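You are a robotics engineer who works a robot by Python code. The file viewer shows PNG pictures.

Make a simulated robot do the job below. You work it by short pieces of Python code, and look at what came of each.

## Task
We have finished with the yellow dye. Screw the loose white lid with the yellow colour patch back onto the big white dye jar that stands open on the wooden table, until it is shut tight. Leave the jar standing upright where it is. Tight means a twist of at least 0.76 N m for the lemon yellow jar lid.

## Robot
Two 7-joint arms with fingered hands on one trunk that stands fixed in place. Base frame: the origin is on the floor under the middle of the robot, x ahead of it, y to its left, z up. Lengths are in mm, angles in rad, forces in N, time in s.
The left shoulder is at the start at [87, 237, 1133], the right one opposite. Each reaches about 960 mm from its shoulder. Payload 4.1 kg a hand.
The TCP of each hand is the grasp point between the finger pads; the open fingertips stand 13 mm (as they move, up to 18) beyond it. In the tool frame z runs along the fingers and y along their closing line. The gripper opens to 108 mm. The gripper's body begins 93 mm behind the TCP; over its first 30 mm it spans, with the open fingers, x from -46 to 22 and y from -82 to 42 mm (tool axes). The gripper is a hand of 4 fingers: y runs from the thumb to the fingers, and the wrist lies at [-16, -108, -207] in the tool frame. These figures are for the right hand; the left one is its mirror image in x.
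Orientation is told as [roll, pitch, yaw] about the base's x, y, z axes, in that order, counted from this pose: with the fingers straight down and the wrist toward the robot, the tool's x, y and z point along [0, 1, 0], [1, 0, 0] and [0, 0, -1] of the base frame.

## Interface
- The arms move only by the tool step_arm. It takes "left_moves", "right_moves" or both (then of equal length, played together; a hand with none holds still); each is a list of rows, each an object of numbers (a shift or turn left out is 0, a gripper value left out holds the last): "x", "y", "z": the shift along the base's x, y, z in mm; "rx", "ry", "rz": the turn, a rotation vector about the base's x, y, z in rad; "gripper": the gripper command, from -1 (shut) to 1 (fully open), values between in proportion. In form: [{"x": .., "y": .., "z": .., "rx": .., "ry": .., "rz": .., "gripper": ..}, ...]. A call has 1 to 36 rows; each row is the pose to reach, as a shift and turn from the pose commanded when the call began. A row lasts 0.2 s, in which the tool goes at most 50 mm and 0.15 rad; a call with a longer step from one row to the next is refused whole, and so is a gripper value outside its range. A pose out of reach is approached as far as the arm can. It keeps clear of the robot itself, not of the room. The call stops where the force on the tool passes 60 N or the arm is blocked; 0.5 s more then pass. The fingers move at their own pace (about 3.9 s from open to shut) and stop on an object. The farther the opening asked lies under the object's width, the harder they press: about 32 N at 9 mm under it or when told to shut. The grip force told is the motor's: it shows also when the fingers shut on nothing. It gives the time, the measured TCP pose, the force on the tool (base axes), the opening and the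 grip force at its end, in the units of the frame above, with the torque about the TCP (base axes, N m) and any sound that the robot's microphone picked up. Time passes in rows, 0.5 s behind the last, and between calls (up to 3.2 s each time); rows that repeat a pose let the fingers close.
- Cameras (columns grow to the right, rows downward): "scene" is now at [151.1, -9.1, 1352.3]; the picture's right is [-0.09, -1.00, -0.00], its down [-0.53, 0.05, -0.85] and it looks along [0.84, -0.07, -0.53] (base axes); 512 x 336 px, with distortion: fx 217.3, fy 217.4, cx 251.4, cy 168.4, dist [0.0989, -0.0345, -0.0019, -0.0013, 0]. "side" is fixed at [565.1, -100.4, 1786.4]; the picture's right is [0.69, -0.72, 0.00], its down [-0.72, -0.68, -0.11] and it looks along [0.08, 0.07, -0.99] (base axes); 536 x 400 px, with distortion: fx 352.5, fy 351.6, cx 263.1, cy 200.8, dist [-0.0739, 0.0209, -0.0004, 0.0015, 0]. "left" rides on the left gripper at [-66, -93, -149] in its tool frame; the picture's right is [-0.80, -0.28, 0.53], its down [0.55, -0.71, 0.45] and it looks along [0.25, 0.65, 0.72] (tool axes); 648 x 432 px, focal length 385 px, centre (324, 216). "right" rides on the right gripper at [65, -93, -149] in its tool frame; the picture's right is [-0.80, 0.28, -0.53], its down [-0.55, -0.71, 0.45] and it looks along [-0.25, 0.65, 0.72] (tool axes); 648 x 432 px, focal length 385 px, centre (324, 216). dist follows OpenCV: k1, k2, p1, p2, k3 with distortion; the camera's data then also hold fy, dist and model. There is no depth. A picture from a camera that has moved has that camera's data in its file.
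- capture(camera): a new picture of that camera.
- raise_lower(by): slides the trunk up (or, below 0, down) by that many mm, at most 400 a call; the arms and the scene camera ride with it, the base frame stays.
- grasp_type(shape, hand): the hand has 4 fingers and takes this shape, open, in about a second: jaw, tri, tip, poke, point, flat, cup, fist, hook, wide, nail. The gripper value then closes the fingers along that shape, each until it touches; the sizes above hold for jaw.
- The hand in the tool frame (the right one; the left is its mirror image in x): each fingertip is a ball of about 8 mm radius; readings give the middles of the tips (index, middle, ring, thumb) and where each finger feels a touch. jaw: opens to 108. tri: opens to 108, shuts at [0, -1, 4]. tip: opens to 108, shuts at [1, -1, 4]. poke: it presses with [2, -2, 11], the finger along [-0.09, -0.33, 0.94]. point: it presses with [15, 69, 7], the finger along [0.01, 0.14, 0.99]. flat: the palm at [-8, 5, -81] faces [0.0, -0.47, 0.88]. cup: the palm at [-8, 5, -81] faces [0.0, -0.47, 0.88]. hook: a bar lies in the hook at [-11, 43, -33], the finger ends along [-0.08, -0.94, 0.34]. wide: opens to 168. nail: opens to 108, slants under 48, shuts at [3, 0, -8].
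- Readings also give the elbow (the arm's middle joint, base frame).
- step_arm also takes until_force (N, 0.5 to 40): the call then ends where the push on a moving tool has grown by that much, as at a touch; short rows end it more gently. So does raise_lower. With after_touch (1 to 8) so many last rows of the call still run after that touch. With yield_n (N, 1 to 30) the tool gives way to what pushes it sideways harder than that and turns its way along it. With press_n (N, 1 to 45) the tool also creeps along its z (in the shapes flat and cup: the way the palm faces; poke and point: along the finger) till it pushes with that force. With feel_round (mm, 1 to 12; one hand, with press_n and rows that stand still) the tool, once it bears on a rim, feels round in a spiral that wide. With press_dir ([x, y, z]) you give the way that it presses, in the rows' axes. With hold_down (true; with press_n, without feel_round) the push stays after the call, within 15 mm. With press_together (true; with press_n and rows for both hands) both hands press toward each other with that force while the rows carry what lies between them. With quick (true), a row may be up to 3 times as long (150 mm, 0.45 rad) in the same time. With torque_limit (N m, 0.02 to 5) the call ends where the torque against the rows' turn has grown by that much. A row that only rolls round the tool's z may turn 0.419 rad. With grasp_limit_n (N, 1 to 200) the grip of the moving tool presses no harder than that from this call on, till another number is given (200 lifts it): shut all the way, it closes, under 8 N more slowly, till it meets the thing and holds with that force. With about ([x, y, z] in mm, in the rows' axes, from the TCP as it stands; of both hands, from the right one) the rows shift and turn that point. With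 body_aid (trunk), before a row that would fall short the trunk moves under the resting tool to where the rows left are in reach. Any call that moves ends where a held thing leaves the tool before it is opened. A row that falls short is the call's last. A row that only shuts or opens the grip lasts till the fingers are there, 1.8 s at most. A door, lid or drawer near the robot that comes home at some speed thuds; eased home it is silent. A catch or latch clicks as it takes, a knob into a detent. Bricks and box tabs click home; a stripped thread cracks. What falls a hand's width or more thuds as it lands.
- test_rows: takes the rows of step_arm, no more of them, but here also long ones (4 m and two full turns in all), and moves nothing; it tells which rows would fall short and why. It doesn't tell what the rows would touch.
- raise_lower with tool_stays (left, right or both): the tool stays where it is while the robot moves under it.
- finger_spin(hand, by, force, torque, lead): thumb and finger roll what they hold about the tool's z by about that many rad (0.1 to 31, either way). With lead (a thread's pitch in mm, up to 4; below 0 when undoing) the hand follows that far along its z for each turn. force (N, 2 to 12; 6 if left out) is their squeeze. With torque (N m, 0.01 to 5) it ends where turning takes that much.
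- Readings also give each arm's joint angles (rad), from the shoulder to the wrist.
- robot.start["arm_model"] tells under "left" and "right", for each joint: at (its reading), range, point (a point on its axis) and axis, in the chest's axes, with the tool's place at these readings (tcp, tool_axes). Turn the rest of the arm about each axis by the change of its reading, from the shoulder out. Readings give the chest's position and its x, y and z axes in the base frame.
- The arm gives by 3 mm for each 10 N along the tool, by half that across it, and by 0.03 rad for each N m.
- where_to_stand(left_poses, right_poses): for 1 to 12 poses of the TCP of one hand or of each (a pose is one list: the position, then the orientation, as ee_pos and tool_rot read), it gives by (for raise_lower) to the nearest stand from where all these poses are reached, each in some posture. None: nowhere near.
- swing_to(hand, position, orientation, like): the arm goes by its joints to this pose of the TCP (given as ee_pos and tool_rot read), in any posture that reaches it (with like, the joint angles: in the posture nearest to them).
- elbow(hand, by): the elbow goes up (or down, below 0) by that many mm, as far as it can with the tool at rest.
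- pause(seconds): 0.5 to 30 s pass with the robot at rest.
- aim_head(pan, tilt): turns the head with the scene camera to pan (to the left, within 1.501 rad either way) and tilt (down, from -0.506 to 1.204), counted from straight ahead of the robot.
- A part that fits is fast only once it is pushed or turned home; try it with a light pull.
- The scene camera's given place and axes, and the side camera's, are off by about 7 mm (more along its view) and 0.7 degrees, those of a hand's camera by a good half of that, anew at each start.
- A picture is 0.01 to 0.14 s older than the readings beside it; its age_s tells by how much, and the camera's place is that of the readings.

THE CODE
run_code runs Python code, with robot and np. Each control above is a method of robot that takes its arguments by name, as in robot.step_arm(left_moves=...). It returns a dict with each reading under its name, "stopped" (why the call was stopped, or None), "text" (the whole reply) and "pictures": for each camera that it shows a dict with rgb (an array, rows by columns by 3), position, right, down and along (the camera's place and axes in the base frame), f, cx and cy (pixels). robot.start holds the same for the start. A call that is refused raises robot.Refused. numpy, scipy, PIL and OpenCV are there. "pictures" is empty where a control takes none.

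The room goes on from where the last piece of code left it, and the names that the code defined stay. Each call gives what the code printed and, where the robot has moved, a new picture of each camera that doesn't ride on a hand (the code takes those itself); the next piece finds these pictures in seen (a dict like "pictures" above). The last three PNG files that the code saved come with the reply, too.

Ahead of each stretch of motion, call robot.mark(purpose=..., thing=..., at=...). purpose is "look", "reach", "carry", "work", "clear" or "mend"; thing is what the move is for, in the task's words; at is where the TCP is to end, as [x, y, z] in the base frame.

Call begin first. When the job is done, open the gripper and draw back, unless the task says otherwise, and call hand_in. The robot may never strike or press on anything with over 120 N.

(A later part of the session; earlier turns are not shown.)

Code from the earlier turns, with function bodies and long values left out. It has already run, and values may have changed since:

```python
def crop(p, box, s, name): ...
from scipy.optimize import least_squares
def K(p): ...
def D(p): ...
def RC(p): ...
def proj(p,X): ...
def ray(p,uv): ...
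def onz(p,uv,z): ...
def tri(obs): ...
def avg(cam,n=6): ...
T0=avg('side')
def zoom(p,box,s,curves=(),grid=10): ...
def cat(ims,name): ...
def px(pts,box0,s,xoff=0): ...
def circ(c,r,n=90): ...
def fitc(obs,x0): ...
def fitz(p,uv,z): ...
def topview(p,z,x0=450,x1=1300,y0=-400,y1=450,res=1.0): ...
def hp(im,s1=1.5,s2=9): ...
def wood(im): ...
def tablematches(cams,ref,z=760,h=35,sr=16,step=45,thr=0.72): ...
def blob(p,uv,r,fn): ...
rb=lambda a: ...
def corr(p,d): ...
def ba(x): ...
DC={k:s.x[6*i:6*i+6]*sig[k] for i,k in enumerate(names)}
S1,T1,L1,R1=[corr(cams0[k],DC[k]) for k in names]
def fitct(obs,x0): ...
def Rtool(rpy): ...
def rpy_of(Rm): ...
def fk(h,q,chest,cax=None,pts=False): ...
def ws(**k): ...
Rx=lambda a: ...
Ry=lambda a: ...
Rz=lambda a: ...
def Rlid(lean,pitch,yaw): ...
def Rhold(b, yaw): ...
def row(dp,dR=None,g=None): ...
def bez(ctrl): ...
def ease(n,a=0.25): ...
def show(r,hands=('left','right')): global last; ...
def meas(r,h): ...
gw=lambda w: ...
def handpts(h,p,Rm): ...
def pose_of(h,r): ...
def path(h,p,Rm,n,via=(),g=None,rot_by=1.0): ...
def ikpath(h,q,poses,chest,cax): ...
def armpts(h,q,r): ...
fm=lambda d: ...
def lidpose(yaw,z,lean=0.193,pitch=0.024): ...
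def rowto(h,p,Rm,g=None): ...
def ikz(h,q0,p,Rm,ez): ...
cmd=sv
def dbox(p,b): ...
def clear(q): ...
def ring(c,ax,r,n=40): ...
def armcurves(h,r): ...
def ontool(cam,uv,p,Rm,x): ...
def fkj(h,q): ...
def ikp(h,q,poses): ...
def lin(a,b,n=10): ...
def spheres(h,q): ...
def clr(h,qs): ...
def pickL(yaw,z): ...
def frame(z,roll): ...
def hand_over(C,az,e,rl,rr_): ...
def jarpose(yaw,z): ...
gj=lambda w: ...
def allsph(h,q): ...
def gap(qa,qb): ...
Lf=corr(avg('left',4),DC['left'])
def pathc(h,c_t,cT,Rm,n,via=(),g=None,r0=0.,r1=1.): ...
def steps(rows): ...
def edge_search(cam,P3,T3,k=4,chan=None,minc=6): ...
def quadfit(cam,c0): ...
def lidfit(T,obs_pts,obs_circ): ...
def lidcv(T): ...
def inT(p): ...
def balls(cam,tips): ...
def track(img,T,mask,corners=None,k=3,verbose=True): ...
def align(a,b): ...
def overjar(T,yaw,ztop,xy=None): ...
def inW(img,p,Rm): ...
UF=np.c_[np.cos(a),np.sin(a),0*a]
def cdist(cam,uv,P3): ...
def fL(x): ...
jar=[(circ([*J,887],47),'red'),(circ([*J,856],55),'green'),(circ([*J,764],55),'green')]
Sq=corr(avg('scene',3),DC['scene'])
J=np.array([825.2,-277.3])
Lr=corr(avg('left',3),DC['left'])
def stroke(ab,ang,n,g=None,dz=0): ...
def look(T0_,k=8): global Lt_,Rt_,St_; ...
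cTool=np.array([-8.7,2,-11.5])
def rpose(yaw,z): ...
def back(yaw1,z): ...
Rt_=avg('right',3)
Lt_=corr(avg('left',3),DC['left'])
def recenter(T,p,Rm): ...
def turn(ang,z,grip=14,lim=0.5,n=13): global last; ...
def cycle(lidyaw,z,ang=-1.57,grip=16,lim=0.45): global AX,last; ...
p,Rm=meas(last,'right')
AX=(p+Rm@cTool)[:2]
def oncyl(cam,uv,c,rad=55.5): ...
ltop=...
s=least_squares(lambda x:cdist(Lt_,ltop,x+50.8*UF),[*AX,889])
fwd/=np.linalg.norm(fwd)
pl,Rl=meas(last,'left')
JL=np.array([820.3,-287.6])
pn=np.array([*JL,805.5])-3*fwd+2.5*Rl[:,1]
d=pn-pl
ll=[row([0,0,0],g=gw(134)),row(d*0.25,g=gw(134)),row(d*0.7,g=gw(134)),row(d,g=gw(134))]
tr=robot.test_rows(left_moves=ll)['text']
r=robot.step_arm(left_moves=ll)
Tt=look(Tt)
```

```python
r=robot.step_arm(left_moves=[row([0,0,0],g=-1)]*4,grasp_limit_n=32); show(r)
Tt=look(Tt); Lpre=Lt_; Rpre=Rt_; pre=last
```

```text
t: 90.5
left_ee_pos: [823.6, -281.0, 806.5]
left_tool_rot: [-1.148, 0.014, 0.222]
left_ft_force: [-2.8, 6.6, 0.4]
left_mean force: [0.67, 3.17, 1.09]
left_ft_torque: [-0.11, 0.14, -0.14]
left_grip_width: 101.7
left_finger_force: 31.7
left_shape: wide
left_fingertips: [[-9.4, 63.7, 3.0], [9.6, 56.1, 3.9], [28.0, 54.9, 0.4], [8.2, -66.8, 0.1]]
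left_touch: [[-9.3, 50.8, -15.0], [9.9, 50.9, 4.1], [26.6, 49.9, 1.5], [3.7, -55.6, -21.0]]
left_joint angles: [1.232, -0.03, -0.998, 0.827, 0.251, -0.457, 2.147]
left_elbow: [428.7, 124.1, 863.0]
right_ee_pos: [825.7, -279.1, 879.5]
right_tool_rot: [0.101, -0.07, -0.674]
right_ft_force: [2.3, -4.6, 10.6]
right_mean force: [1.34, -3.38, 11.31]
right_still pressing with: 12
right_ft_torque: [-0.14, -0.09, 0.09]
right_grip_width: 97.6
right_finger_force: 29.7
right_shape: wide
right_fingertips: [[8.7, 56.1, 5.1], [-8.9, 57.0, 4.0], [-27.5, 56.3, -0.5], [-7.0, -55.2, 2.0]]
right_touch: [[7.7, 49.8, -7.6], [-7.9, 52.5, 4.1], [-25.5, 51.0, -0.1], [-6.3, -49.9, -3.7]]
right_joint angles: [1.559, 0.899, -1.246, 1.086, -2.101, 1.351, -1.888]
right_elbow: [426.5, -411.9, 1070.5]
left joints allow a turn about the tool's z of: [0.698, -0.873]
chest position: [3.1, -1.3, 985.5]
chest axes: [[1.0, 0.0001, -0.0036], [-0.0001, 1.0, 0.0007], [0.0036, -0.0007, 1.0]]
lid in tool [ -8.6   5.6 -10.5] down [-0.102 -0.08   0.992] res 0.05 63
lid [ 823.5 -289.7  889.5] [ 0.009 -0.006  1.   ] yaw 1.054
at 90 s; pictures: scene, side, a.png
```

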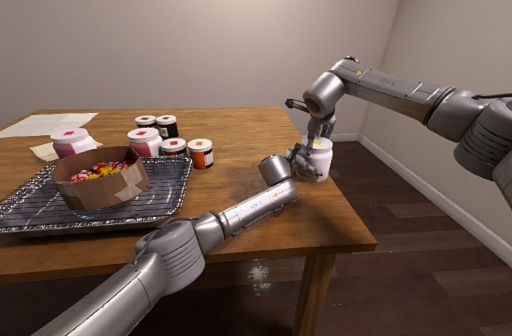

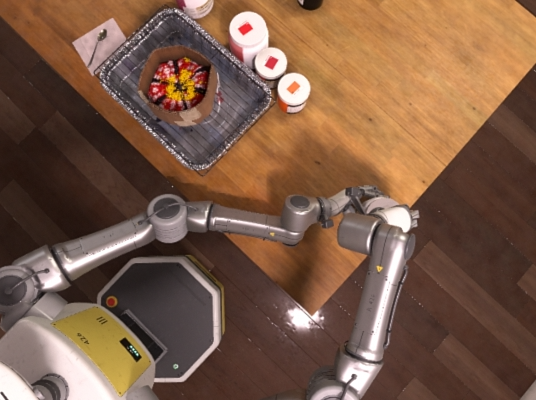

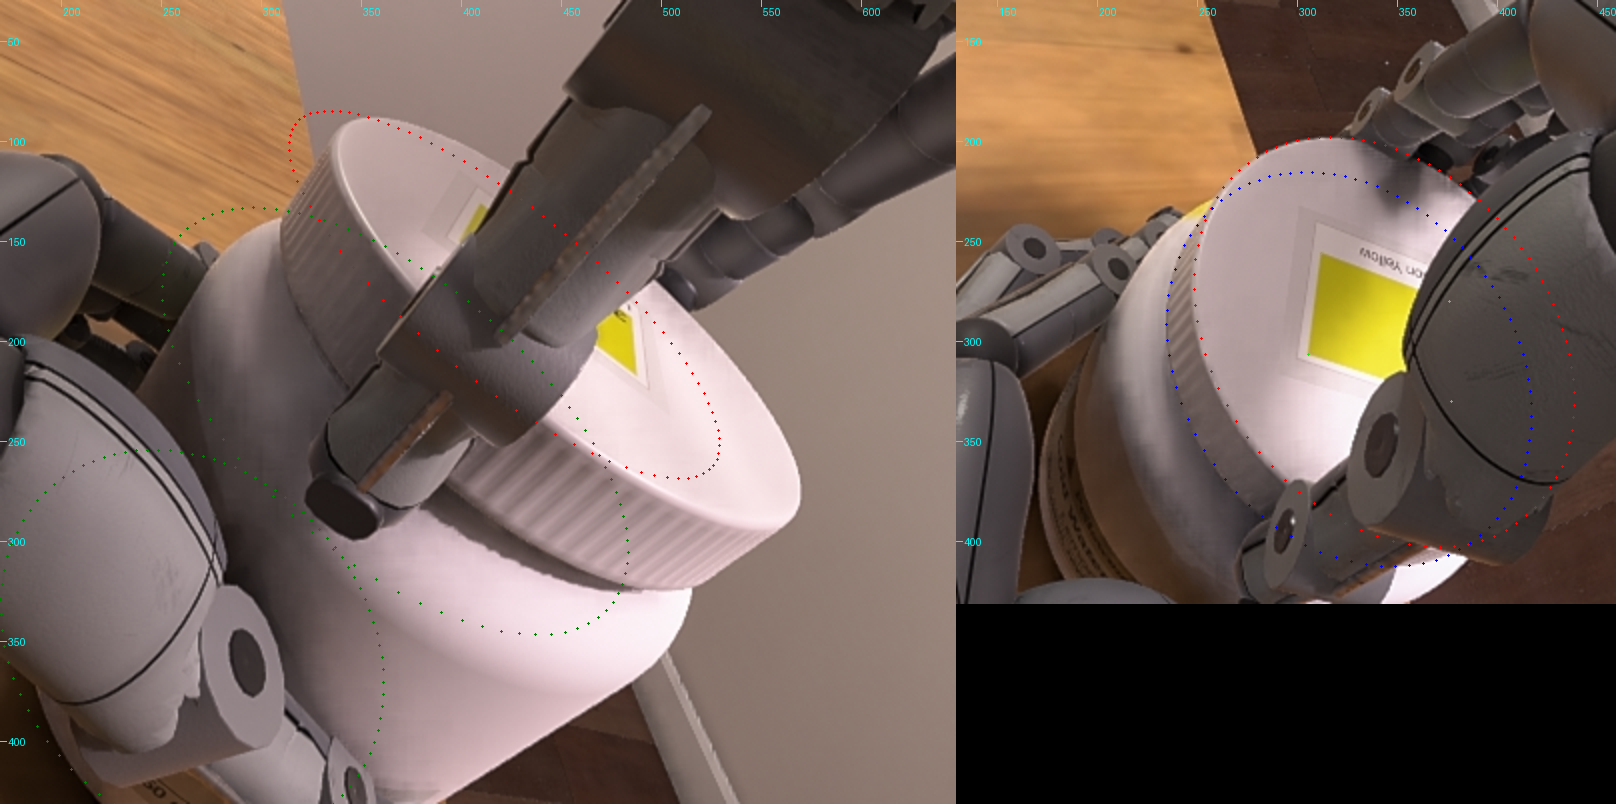

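```python
p,Rm=meas(last,'right'); ab=Rm@cTool
angs=np.cumsum([0.03]*3+[0.02]*12)
rr=[row(ab-Rz(-a)@ab,Rz(-a),g=-1) for a in angs]
robot.mark(purpose='work',thing='white lid with the yellow colour patch',at=[float(a) for a in p+ab-Rz(-angs[-1])@ab])
r=robot.step_arm(right_moves=rr,press_n=14,press_dir=[0,0,-1],torque_limit=0.92); show(r)
Tt=look(Tt)
def axtorque(r,h):
    p,Rm=meas(r,'right'); c=p+Rm@cTool; return r[h+'_ft_torque'][2]+np.cross((np.array(r[h+'_ee_pos'])-c)/1000,r[h+'_ft_force'])[2]
print('about the axis',axtorque(r,'right'),axtorque(r,'left'))
cat([zoom(Rpre,(150,190,400,432),3),zoom(Rt_,(150,190,400,432),3)],'b.png')
```

```text
t: 94.0
left_ee_pos: [822.9, -280.6, 808.4]
left_tool_rot: [-1.148, 0.019, 0.201]
left_ft_force: [-1.0, 2.6, 1.8]
left_ft_torque: [-0.1, 0.02, -0.43]
left_grip_width: 102.3
left_finger_force: 32.1
left_shape: wide
left_fingertips: [[-8.7, 63.9, 3.2], [9.3, 57.9, 4.8], [27.4, 55.2, -0.2], [8.4, -65.1, -0.4]]
left_touch: [[-10.4, 49.4, -13.7], [9.2, 52.7, 5.0], [26.2, 50.5, 1.5], [2.9, -54.7, -19.0]]
left_joint angles: [1.237, -0.014, -1.014, 0.841, 0.304, -0.443, 2.117]
left_elbow: [433.9, 126.5, 860.9]
right_ee_pos: [828.0, -280.5, 878.7]
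right_tool_rot: [0.102, -0.076, -0.821]
right_ft_force: [-0.5, -1.0, 4.0]
right_ft_torque: [-0.08, -0.1, 0.36]
right_grip_width: 99.6
right_finger_force: 29.5
right_shape: wide
right_fingertips: [[8.6, 54.9, 6.1], [-9.9, 56.5, 4.6], [-26.7, 54.9, -0.2], [-6.9, -55.9, 2.5]]
right_touch: [[7.8, 48.0, -6.7], [-8.2, 51.2, 5.4], [-25.5, 49.4, 0.6], [-5.6, -50.2, -3.7]]
right_joint angles: [1.587, 0.855, -1.272, 1.038, -2.135, 1.435, -1.766]
right_elbow: [433.3, -399.7, 1073.0]
right joints allow a turn about the tool's z of: [0.873, -1.047]
chest position: [4.0, -1.3, 986.7]
chest axes: [[1.0, -0.0001, -0.0044], [0.0001, 1.0, 0.0012], [0.0044, -0.0012, 1.0]]
stopped in row 9 (right hand): the torque grew by the amount asked; the commanded pose is now the measured one
lid in tool [ -8.7   4.8 -10.1] down [-0.103 -0.088  0.991] res 0.05 63
lid [ 823.7 -290.1  888.2] [ 0.01  -0.008  1.   ] yaw 0.918
about the axis 0.3574067313673901 -0.41920852585765755
at 94 s; pictures: scene, side, a.png, b.png
```

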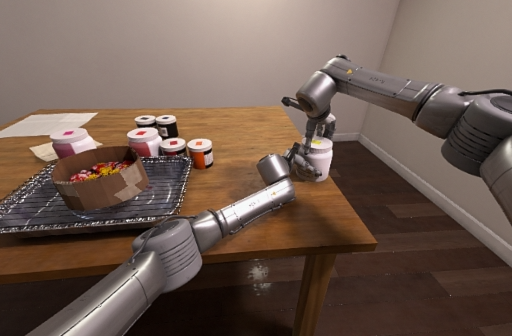

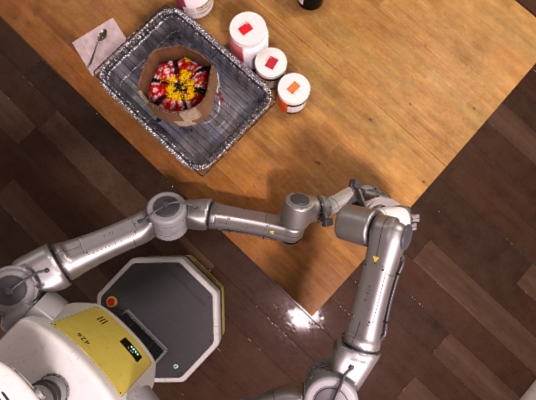

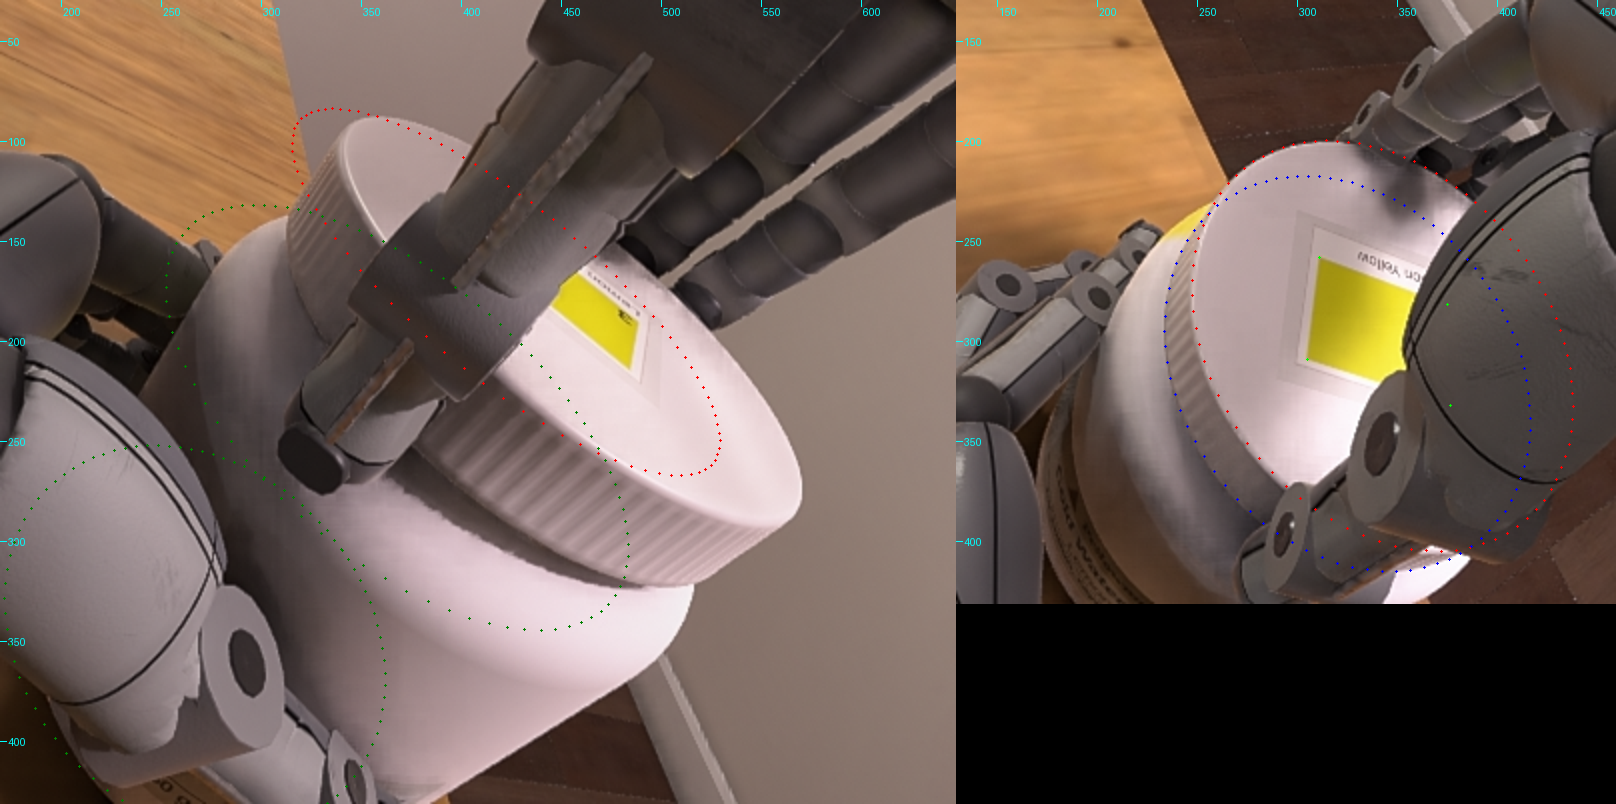

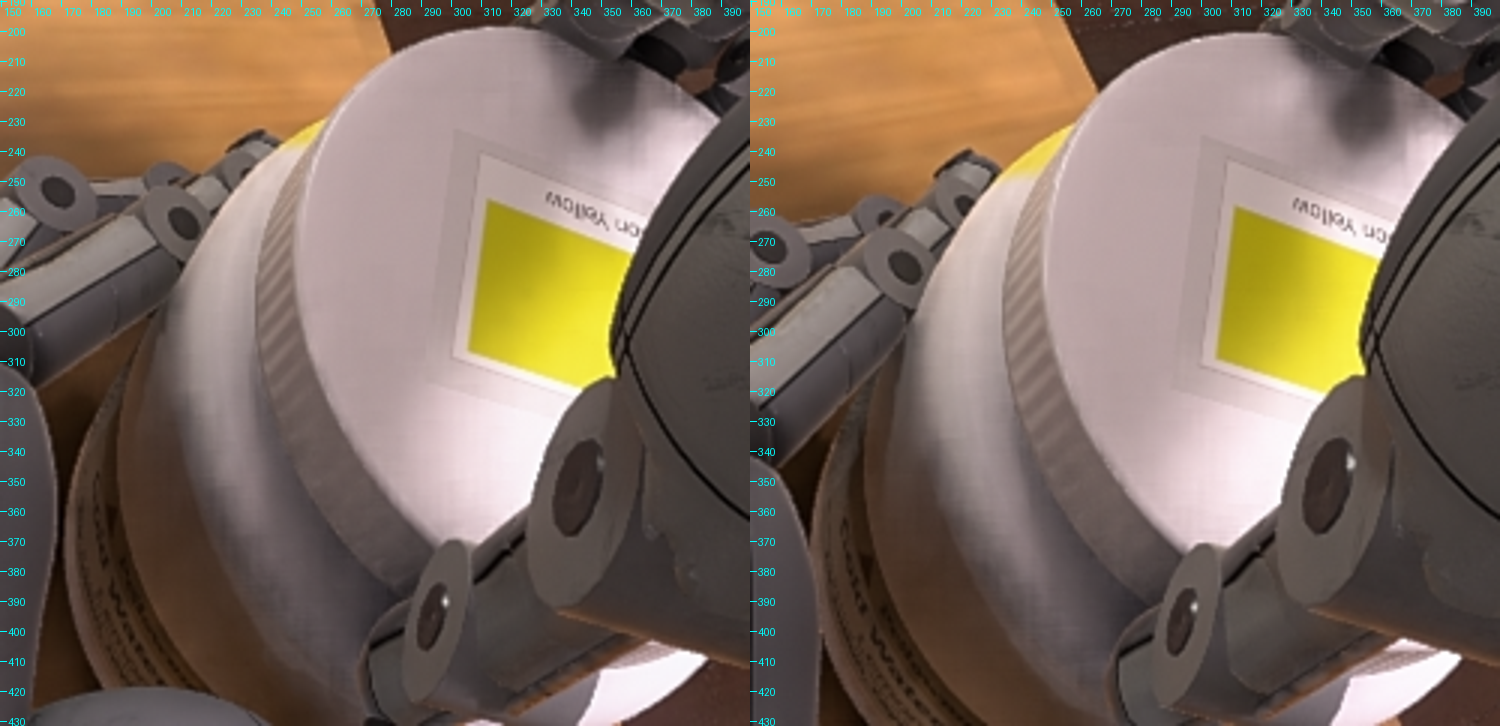

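```python
Rpre=Rt_
p,Rm=meas(last,'right'); ab=Rm@cTool
angs=[0.012,0.026,0.04,0.052,0.062,0.068,0.068]
r=robot.step_arm(right_moves=[row(ab-Rz(-a)@ab,Rz(-a),g=-1) for a in angs],press_n=12,press_dir=[0,0,-1],torque_limit=0.85); show(r)
Tt=look(Tt); print('about the axis',axtorque(r,'right'),axtorque(r,'left'))
cat([zoom(Rpre,(150,190,400,432),3),zoom(Rt_,(150,190,400,432),3)],'b.png')
```

```text
t: 96.7
left_ee_pos: [823.0, -280.0, 807.7]
left_tool_rot: [-1.148, 0.02, 0.191]
left_ft_force: [-0.5, 5.1, 2.2]
left_ft_torque: [-0.06, 0.11, -0.69]
left_grip_width: 102.2
left_finger_force: 32.4
left_shape: wide
left_fingertips: [[-9.0, 62.5, 3.2], [9.9, 56.3, 5.0], [27.9, 54.8, 1.2], [8.4, -65.1, -0.4]]
left_touch: [[-10.3, 50.1, -12.1], [9.0, 51.1, 5.0], [26.0, 50.2, 1.9], [6.9, -59.8, 0.5]]
left_joint angles: [1.241, -0.009, -1.025, 0.84, 0.33, -0.433, 2.101]
left_elbow: [434.6, 130.7, 864.6]
right_ee_pos: [827.0, -282.5, 877.5]
right_tool_rot: [0.098, -0.074, -0.868]
right_ft_force: [-0.9, -3.5, 12.4]
right_ft_torque: [0.03, 0.16, 0.89]
right_grip_width: 99.3
right_finger_force: 29.9
right_shape: wide
right_fingertips: [[9.6, 53.1, 6.7], [-7.4, 55.9, 5.6], [-26.0, 55.4, 1.6], [-7.3, -56.6, 2.9]]
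right_touch: [[8.8, 48.1, -6.1], [-8.2, 50.6, 4.6], [-23.7, 49.8, 0.0], [-6.8, -51.3, -5.1]]
right_joint angles: [1.592, 0.838, -1.279, 1.014, -2.142, 1.461, -1.738]
right_elbow: [436.7, -393.2, 1074.6]
right joints allow a turn about the tool's z of: [0.698, -1.047]
chest position: [3.3, -0.6, 986.2]
chest axes: [[1.0, 0.0001, -0.0036], [0.0, 1.0, 0.0007], [0.0036, -0.0007, 1.0]]
lid in tool [ -8.4   4.7 -10.5] down [-0.099 -0.087  0.991] res 0.05 57
lid [ 822.4 -291.6  887.4] [ 0.009 -0.009  1.   ] yaw 0.889
about the axis 0.8731353510065694 -0.6714468286407467
at 97 s; pictures: scene, side, a.png, b.png
```

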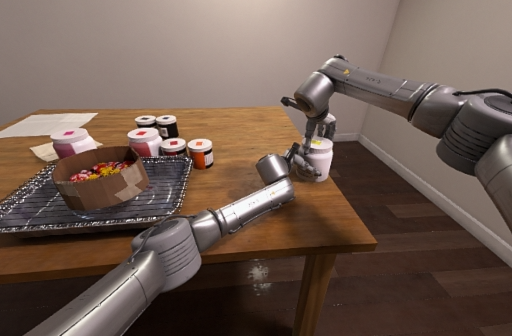

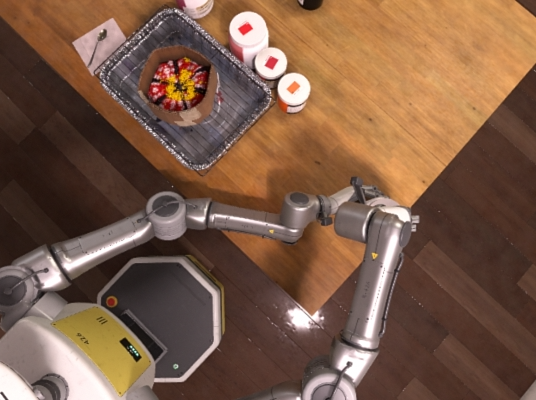

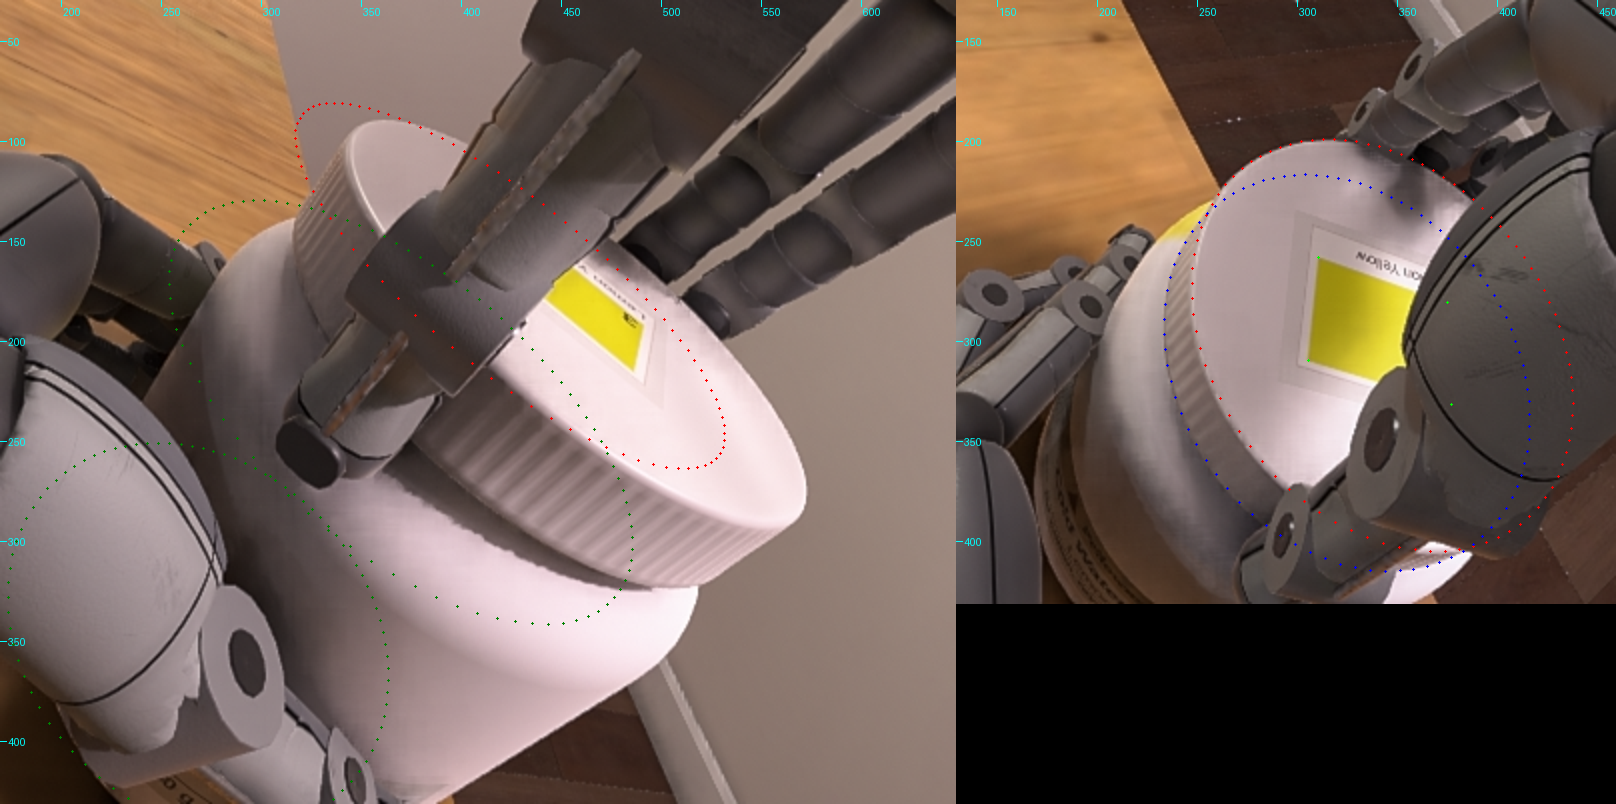

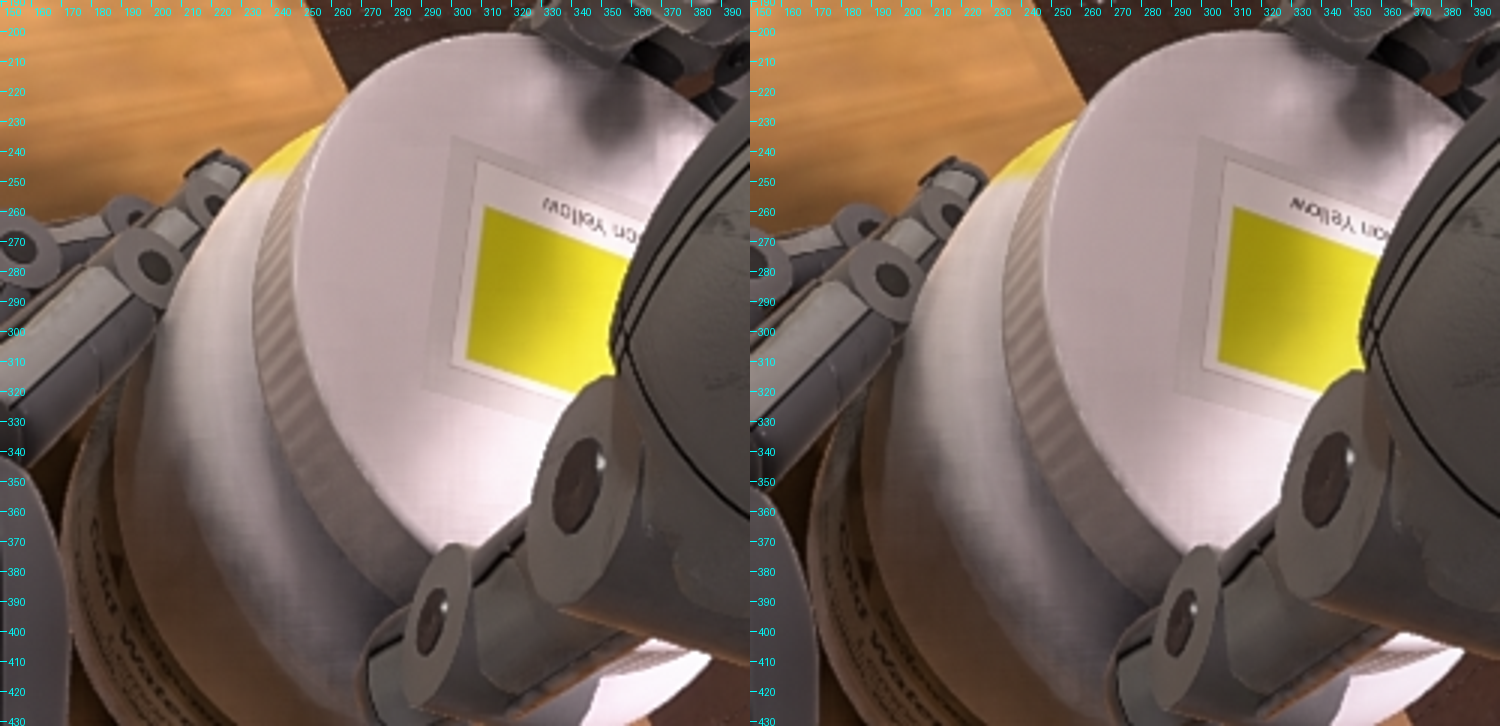

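```python
p,Rm=meas(last,'right'); ab=Rm@cTool; d=np.array([4.0,11.0,0])
rr=[row(ab-Rz(a)@ab+d*s+[0,0,z],Rz(a)) for a,s,z in[(0.04,0,2),(0.07,0.25,3),(0.07,0.7,3),(0.07,1,3)]]
ll=[row(d*s+[0,e,0]) for s,e in[(0,0.5),(0.25,1),(0.7,1),(1,1)]]
robot.mark(purpose='mend',thing='big white dye jar',at=[float(a) for a in np.array(last['left_ee_pos'])+d])
r=robot.step_arm(right_moves=rr,left_moves=ll); show(r)
robot.mark(purpose='clear',thing='big white dye jar',at=[float(a) for a in r['left_ee_pos']])
r=robot.step_arm(left_moves=[row([0,0,0],g=gw(142))]); show(r)
Tt=look(Tt)
cat([zoom(St_,(280,110,350,190),9,jar),zoom(Sq,(280,110,350,190),9,jar)],'b.png')
```

```text
t: 98.0
left_ee_pos: [826.8, -269.8, 807.3]
left_tool_rot: [-1.151, 0.019, 0.21]
left_ft_force: [-4.7, 1.1, 2.3]
left_ft_torque: [-0.13, 0.13, 0.02]
left_grip_width: 103.0
left_finger_force: 32.0
left_shape: wide
left_fingertips: [[-9.0, 61.6, 2.5], [8.8, 56.4, 5.0], [27.9, 54.8, 1.2], [7.9, -64.6, 0.4]]
left_touch: [[-10.2, 49.9, -11.8], [9.0, 51.9, 4.8], [25.2, 49.8, 3.2], [7.1, -58.0, -2.1]]
left_joint angles: [1.223, 0.007, -1.005, 0.867, 0.298, -0.452, 2.114]
left_elbow: [433.5, 136.6, 858.5]
right_ee_pos: [831.0, -272.4, 880.1]
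right_tool_rot: [0.101, -0.078, -0.826]
right_ft_force: [3.8, -3.2, 7.0]
right_ft_torque: [-0.02, -0.04, 0.02]
right_grip_width: 101.5
right_finger_force: 29.8
right_shape: wide
right_fingertips: [[7.7, 57.2, 4.3], [-10.3, 56.7, 5.1], [-27.4, 55.6, 1.5], [-7.0, -55.6, 4.3]]
right_touch: [[6.9, 48.9, -6.0], [-9.4, 51.6, 4.5], [-26.2, 50.8, -0.5], [-5.6, -50.0, -4.6]]
right_joint angles: [1.595, 0.827, -1.276, 1.009, -2.138, 1.438, -1.763]
right_elbow: [435.6, -386.6, 1073.2]
left joints allow a turn about the tool's z of: [0.698, -0.873]
right joints allow a turn about the tool's z of: [0.698, -1.047]
chest position: [3.3, -2.3, 985.9]
chest axes: [[1.0, -0.0001, -0.0043], [0.0002, 1.0, 0.0015], [0.0043, -0.0015, 1.0]]
t: 100.5
left_ee_pos: [826.9, -269.9, 807.4]
left_tool_rot: [-1.152, 0.021, 0.21]
left_ft_force: [-0.3, 0.3, -0.6]
left_mean force: [-0.86, 0.96, 0.4]
left_ft_torque: [0.01, -0.01, -0.02]
left_grip_width: 143.5
left_finger_force: 0.1
left_shape: wide
left_fingertips: [[-9.7, 79.2, -7.3], [8.4, 77.6, -7.3], [27.4, 79.1, -11.0], [10.2, -81.1, -7.3]]
left_joint angles: [1.223, 0.007, -1.004, 0.869, 0.3, -0.454, 2.114]
left_elbow: [434.5, 134.3, 858.6]
right_ee_pos: [831.9, -272.1, 879.2]
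right_tool_rot: [0.103, -0.075, -0.831]
right_ft_force: [0.9, -2.3, 6.4]
right_mean force: [2.45, -2.79, 6.79]
right_ft_torque: [-0.01, 0.0, 0.02]
right_grip_width: 101.4
right_finger_force: 30.0
right_shape: wide
right_fingertips: [[9.0, 56.1, 5.2], [-8.9, 55.7, 5.4], [-27.4, 55.6, 1.5], [-7.0, -55.6, 4.3]]
right_touch: [[8.2, 49.0, -6.7], [-7.7, 51.9, 5.0], [-25.5, 50.5, 0.1], [-4.7, -50.2, -4.9]]
right_joint angles: [1.595, 0.827, -1.276, 1.012, -2.138, 1.442, -1.759]
right_elbow: [436.9, -388.8, 1074.3]
left joints allow a turn about the tool's z of: [0.698, -0.873]
chest position: [3.6, -2.2, 985.9]
chest axes: [[1.0, -0.0001, -0.0047], [0.0001, 1.0, 0.0015], [0.0047, -0.0015, 1.0]]
lid in tool [-8.6  5.4 -9.8] down [-0.101 -0.086  0.991] res 0.05 61
lid [ 828.  -282.   888.4] [ 0.006 -0.009  1.   ] yaw 0.904
at 101 s; pictures: scene, side, a.png, b.png
```

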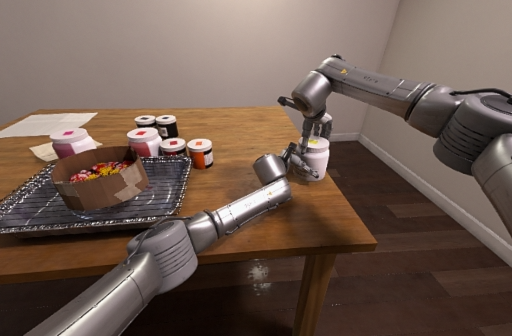

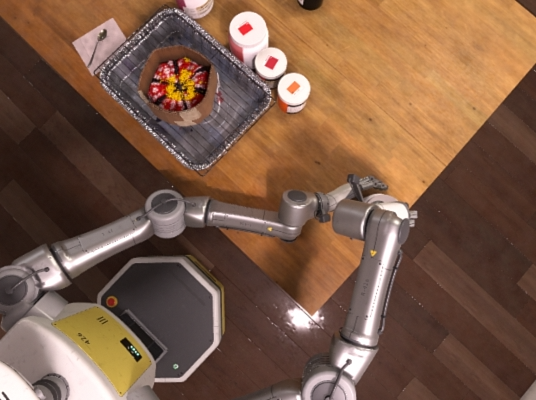

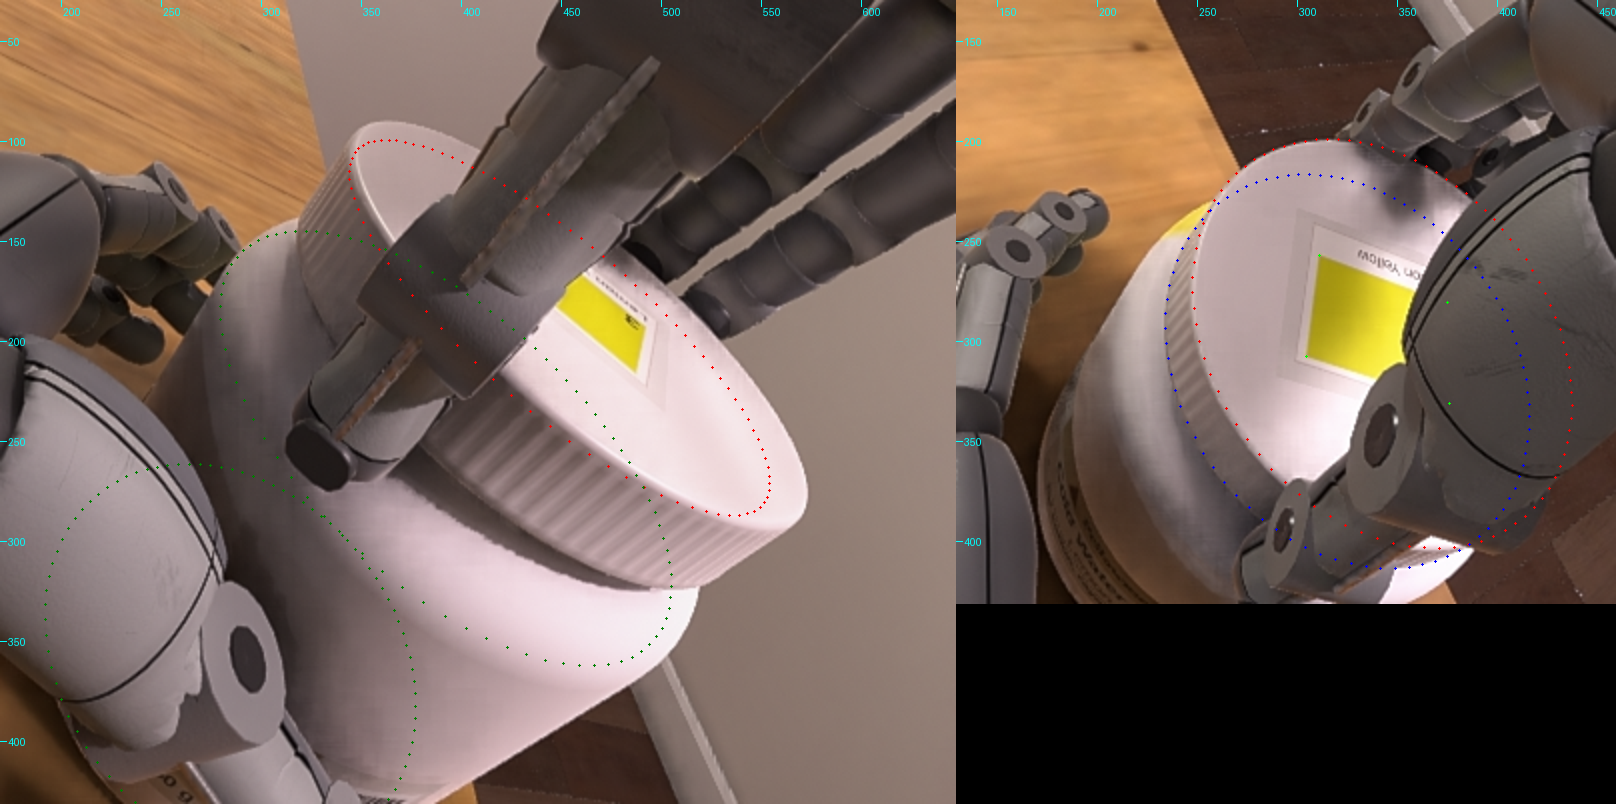

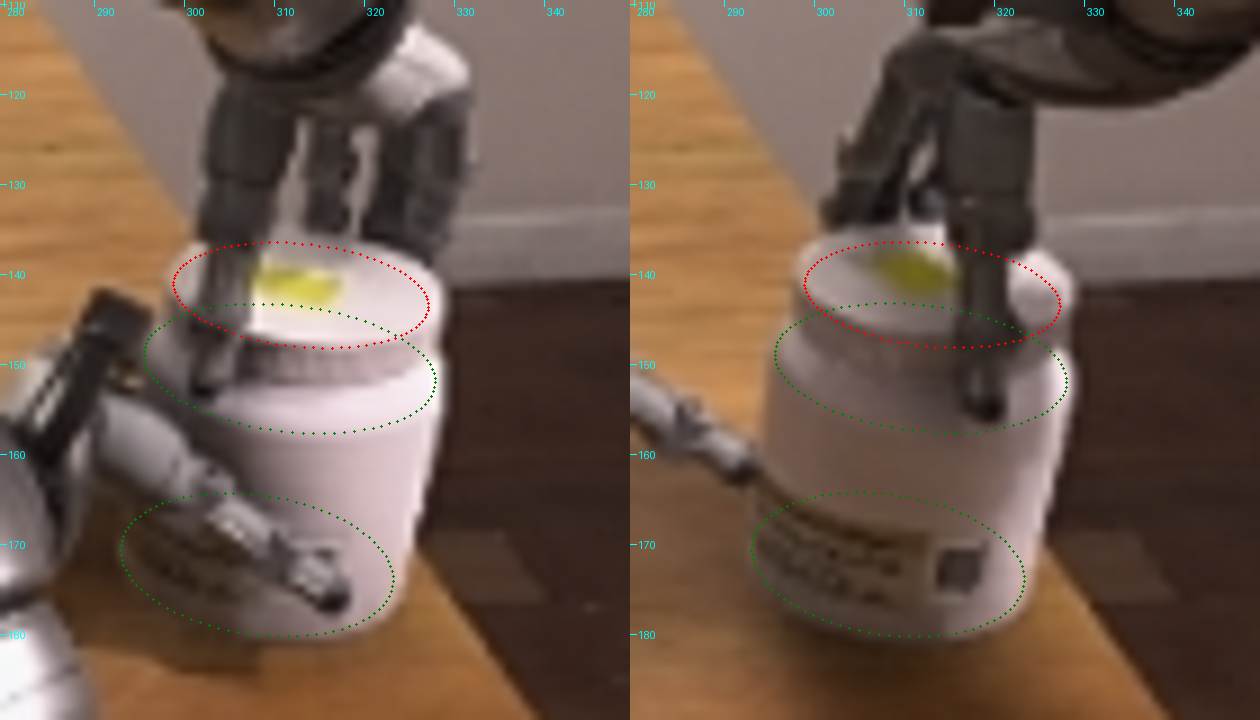

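```python
cmd['left']=meas(last,'left');cmd['right']=meas(last,'right'); pl,Rl=cmd['left']; p,Rm=cmd['right']
pLe=np.array([715,-135,925.]); pRe=np.array([735,-385,1030.])
ll=path('left',pLe,Rhold(0.5,-1.25),13,via=[pl-110*Rl[:,2]-[0,0,12],[765,-155,890]],g=gw(150)); ll=ll+[ll[-1]]*2
rr=[row([0,0,z],np.eye(3),g=gw(126)) for z in(0.5,1,2,3)]+path('right',pRe,Rlid(0.1,0.07,-0.6),11,via=[p+[0,0,100]],g=gw(140))
rr[4]['z']+=3
qa,e1,m1=ikp('left',last['left_joint angles'],[pose_of('left',a) for a in ll]); qb,e2,m2=ikp('right',last['right_joint angles'],[pose_of('right',a) for a in rr])
cc=[(c['table'],c['tray']) for c in map(clear,qa)]; tl=np.array(last['left_fingertips'])
dj=[int(np.linalg.norm((a+tl@b.T)[:,:2]-J,axis=1).min()) for a,b in(pose_of('left',x) for x in ll)]
tr=robot.test_rows(right_moves=rr,left_moves=ll)['text']; print(cc,dj,steps(rr),steps(ll),tr)
assert tr.startswith('every row') and min(min(c) for c in cc)>12 and min(dj)>72
robot.mark(purpose='clear',thing='big white dye jar',at=[float(a) for a in pRe])
r=robot.step_arm(right_moves=rr,left_moves=ll); show(r)
Sf=corr(avg('scene',4),DC['scene']);Tf=corr(avg('side',4),DC['side']);Lf=corr(avg('left',4),DC['left']);Rf=corr(avg('right',4),DC['right'])
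cat([zoom(Lf,(0,0,648,432),1,grid=0),zoom(Rf,(0,0,648,432),1,grid=0)],'a.png')
cat([zoom(Sf,(280,110,350,190),9,jar),zoom(Sq,(280,110,350,190),9,jar)],'b.png')
cat([zoom(T0,(60,0,430,260),2,grid=0),zoom(Tf,(60,0,430,260),2,grid=0)],'c.png')
```

```text
[(19, 45), (22, 35), (29, 21), (31, 10), (29, 6), (29, 5), (31, 9), (33, 19), (36, 29), (39, 38), (42, 45), (44, 49), (44, 50), (44, 50), (44, 50)] [80, 83, 90, 100, 110, 121, 131, 140, 149, 158, 166, 170, 172, 172, 172] (np.float64(27.5), np.float64(0.028)) (np.float64(22.7), np.float64(0.014)) every row is in reach
left fingertips at the last pose, as now bent (base frame): [[790.0, -107.0, 936.0], [786.0, -100.0, 920.0], [783.0, -88.0, 906.0], [635.0, -149.0, 918.0]]
right fingertips at the last pose, as now bent (base frame): [[786.0, -408.0, 1026.0], [776.0, -423.0, 1024.0], [765.0, -437.0, 1026.0], [685.0, -358.0, 1019.0]]
Traceback (most recent call last):
  File "code58", line 11, in <module>
    assert tr.startswith('every row') and min(min(c) for c in cc)>12 and min(dj)>72
           ^^^^^^^^^^^^^^^^^^^^^^^^^^^^^^^^^^^^^^^^^^^^^^^^^^^^^^^^^^^^^^^^^^^^^^^^
AssertionError
at 101 s; pictures: scene, side
```

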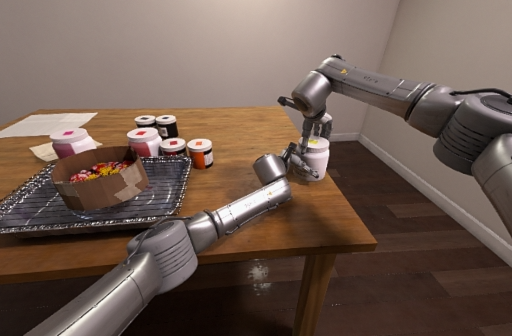

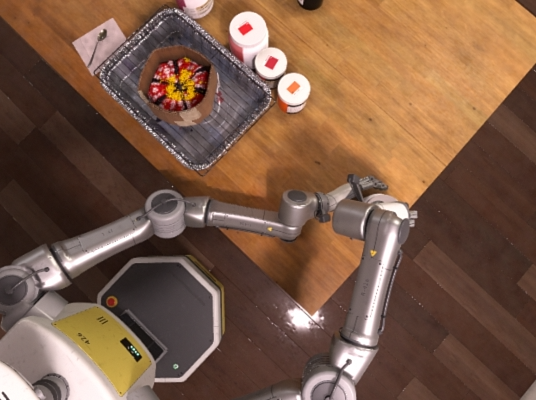

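```python
pLe=np.array([700,-140,930.])
ll=path('left',pLe,Rhold(0.52,-1.1),13,via=[pl+[-32,75,50]],g=gw(156),rot_by=0.5); ll=ll+[ll[-1]]*2
qa,e1,m1=ikp('left',last['left_joint angles'],[pose_of('left',a) for a in ll])
cc=[(c['table'],c['tray']) for c in map(clear,qa)]
dj=[int(np.linalg.norm((a+tl@b.T)[:,:2]-J,axis=1).min()) for a,b in(pose_of('left',x) for x in ll)]
thumbL=np.array([[10,-81,-7],[8,-68,-27],[4,-48,-57],[0,-30,-95]]); thumbR=np.array([[-8,-68,0],[-7,-58,-20]])
dt=[int(np.linalg.norm((a[0]+thumbL@a[1].T)[:,None]-(b[0]+thumbR@b[1].T)[None],axis=2).min()) for a,b in((pose_of('left',x),pose_of('right',y)) for x,y in zip(ll,rr))]
tr=robot.test_rows(right_moves=rr,left_moves=ll)['text']; print(cc,dj,dt,steps(rr),steps(ll),tr)
assert tr.startswith('every row') and min(min(c) for c in cc)>12 and min(dj)>72 and min(dt)>35
robot.mark(purpose='clear',thing='big white dye jar',at=[float(a) for a in pRe])
r=robot.step_arm(right_moves=rr,left_moves=ll); show(r)
Sf=corr(avg('scene',4),DC['scene']);Tf=corr(avg('side',4),DC['side']);Lf=corr(avg('left',4),DC['left']);Rf=corr(avg('right',4),DC['right'])
cat([zoom(Lf,(0,0,648,432),1,grid=0),zoom(Rf,(0,0,648,432),1,grid=0)],'a.png')
cat([zoom(Sf,(280,110,350,190),9,jar),zoom(Sq,(280,110,350,190),9,jar)],'b.png')
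cat([zoom(T0,(60,0,430,260),2,grid=0),zoom(Tf,(60,0,430,260),2,grid=0)],'c.png')
```

```text
[(20, 46), (25, 40), (30, 33), (29, 29), (27, 28), (26, 30), (25, 32), (24, 34), (24, 39), (25, 45), (25, 50), (26, 51), (26, 51), (26, 51), (26, 51)] [81, 83, 85, 92, 102, 114, 127, 138, 151, 164, 174, 180, 183, 183, 183] [45, 43, 43, 52, 66, 79, 96, 115, 133, 153, 172, 189, 204, 214, 217] (np.float64(27.5), np.float64(0.028)) (np.float64(22.7), np.float64(0.057)) every row is in reach
left fingertips at the last pose, as now bent (base frame): [[770.0, -101.0, 941.0], [765.0, -94.0, 925.0], [761.0, -83.0, 912.0], [623.0, -166.0, 924.0]]
right fingertips at the last pose, as now bent (base frame): [[786.0, -408.0, 1026.0], [776.0, -423.0, 1024.0], [765.0, -437.0, 1026.0], [685.0, -358.0, 1019.0]]
t: 104.7
left_ee_pos: [700.6, -140.4, 929.3]
left_tool_rot: [-1.041, -0.004, 0.471]
left_ft_force: [0.2, 0.5, 0.8]
left_ft_torque: [-0.01, 0.02, -0.02]
left_grip_width: 155.2
left_finger_force: 0.0
left_shape: wide
left_fingertips: [[-8.9, 84.9, -12.7], [10.0, 85.2, -13.6], [26.9, 85.7, -16.9], [9.7, -85.7, -13.3]]
left_joint angles: [1.101, 0.297, -0.876, 1.845, 0.18, -1.398, 2.225]
left_elbow: [439.9, 257.0, 842.2]
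right_ee_pos: [735.2, -383.5, 1027.5]
right_tool_rot: [0.101, -0.072, -0.601]
right_ft_force: [-0.1, -0.1, -0.3]
right_ft_torque: [-0.01, 0.0, 0.01]
right_grip_width: 140.5
right_finger_force: 0.0
right_shape: wide
right_fingertips: [[8.7, 77.3, -7.3], [-9.8, 77.9, -6.3], [-27.7, 78.1, -9.4], [-8.2, -77.8, -5.9]]
right_joint angles: [1.674, 1.26, -1.166, 1.297, -1.918, 1.473, -2.133]
right_elbow: [333.9, -506.0, 1136.2]
left joints allow a turn about the tool's z of: [6.283, -1.396]
right joints allow a turn about the tool's z of: [1.396, -0.698]
chest position: [3.4, -2.4, 985.7]
chest axes: [[1.0, 0.0001, -0.0045], [-0.0001, 1.0, 0.0017], [0.0045, -0.0017, 1.0]]
at 105 s; pictures: scene, side, a.png, b.png, c.png
```

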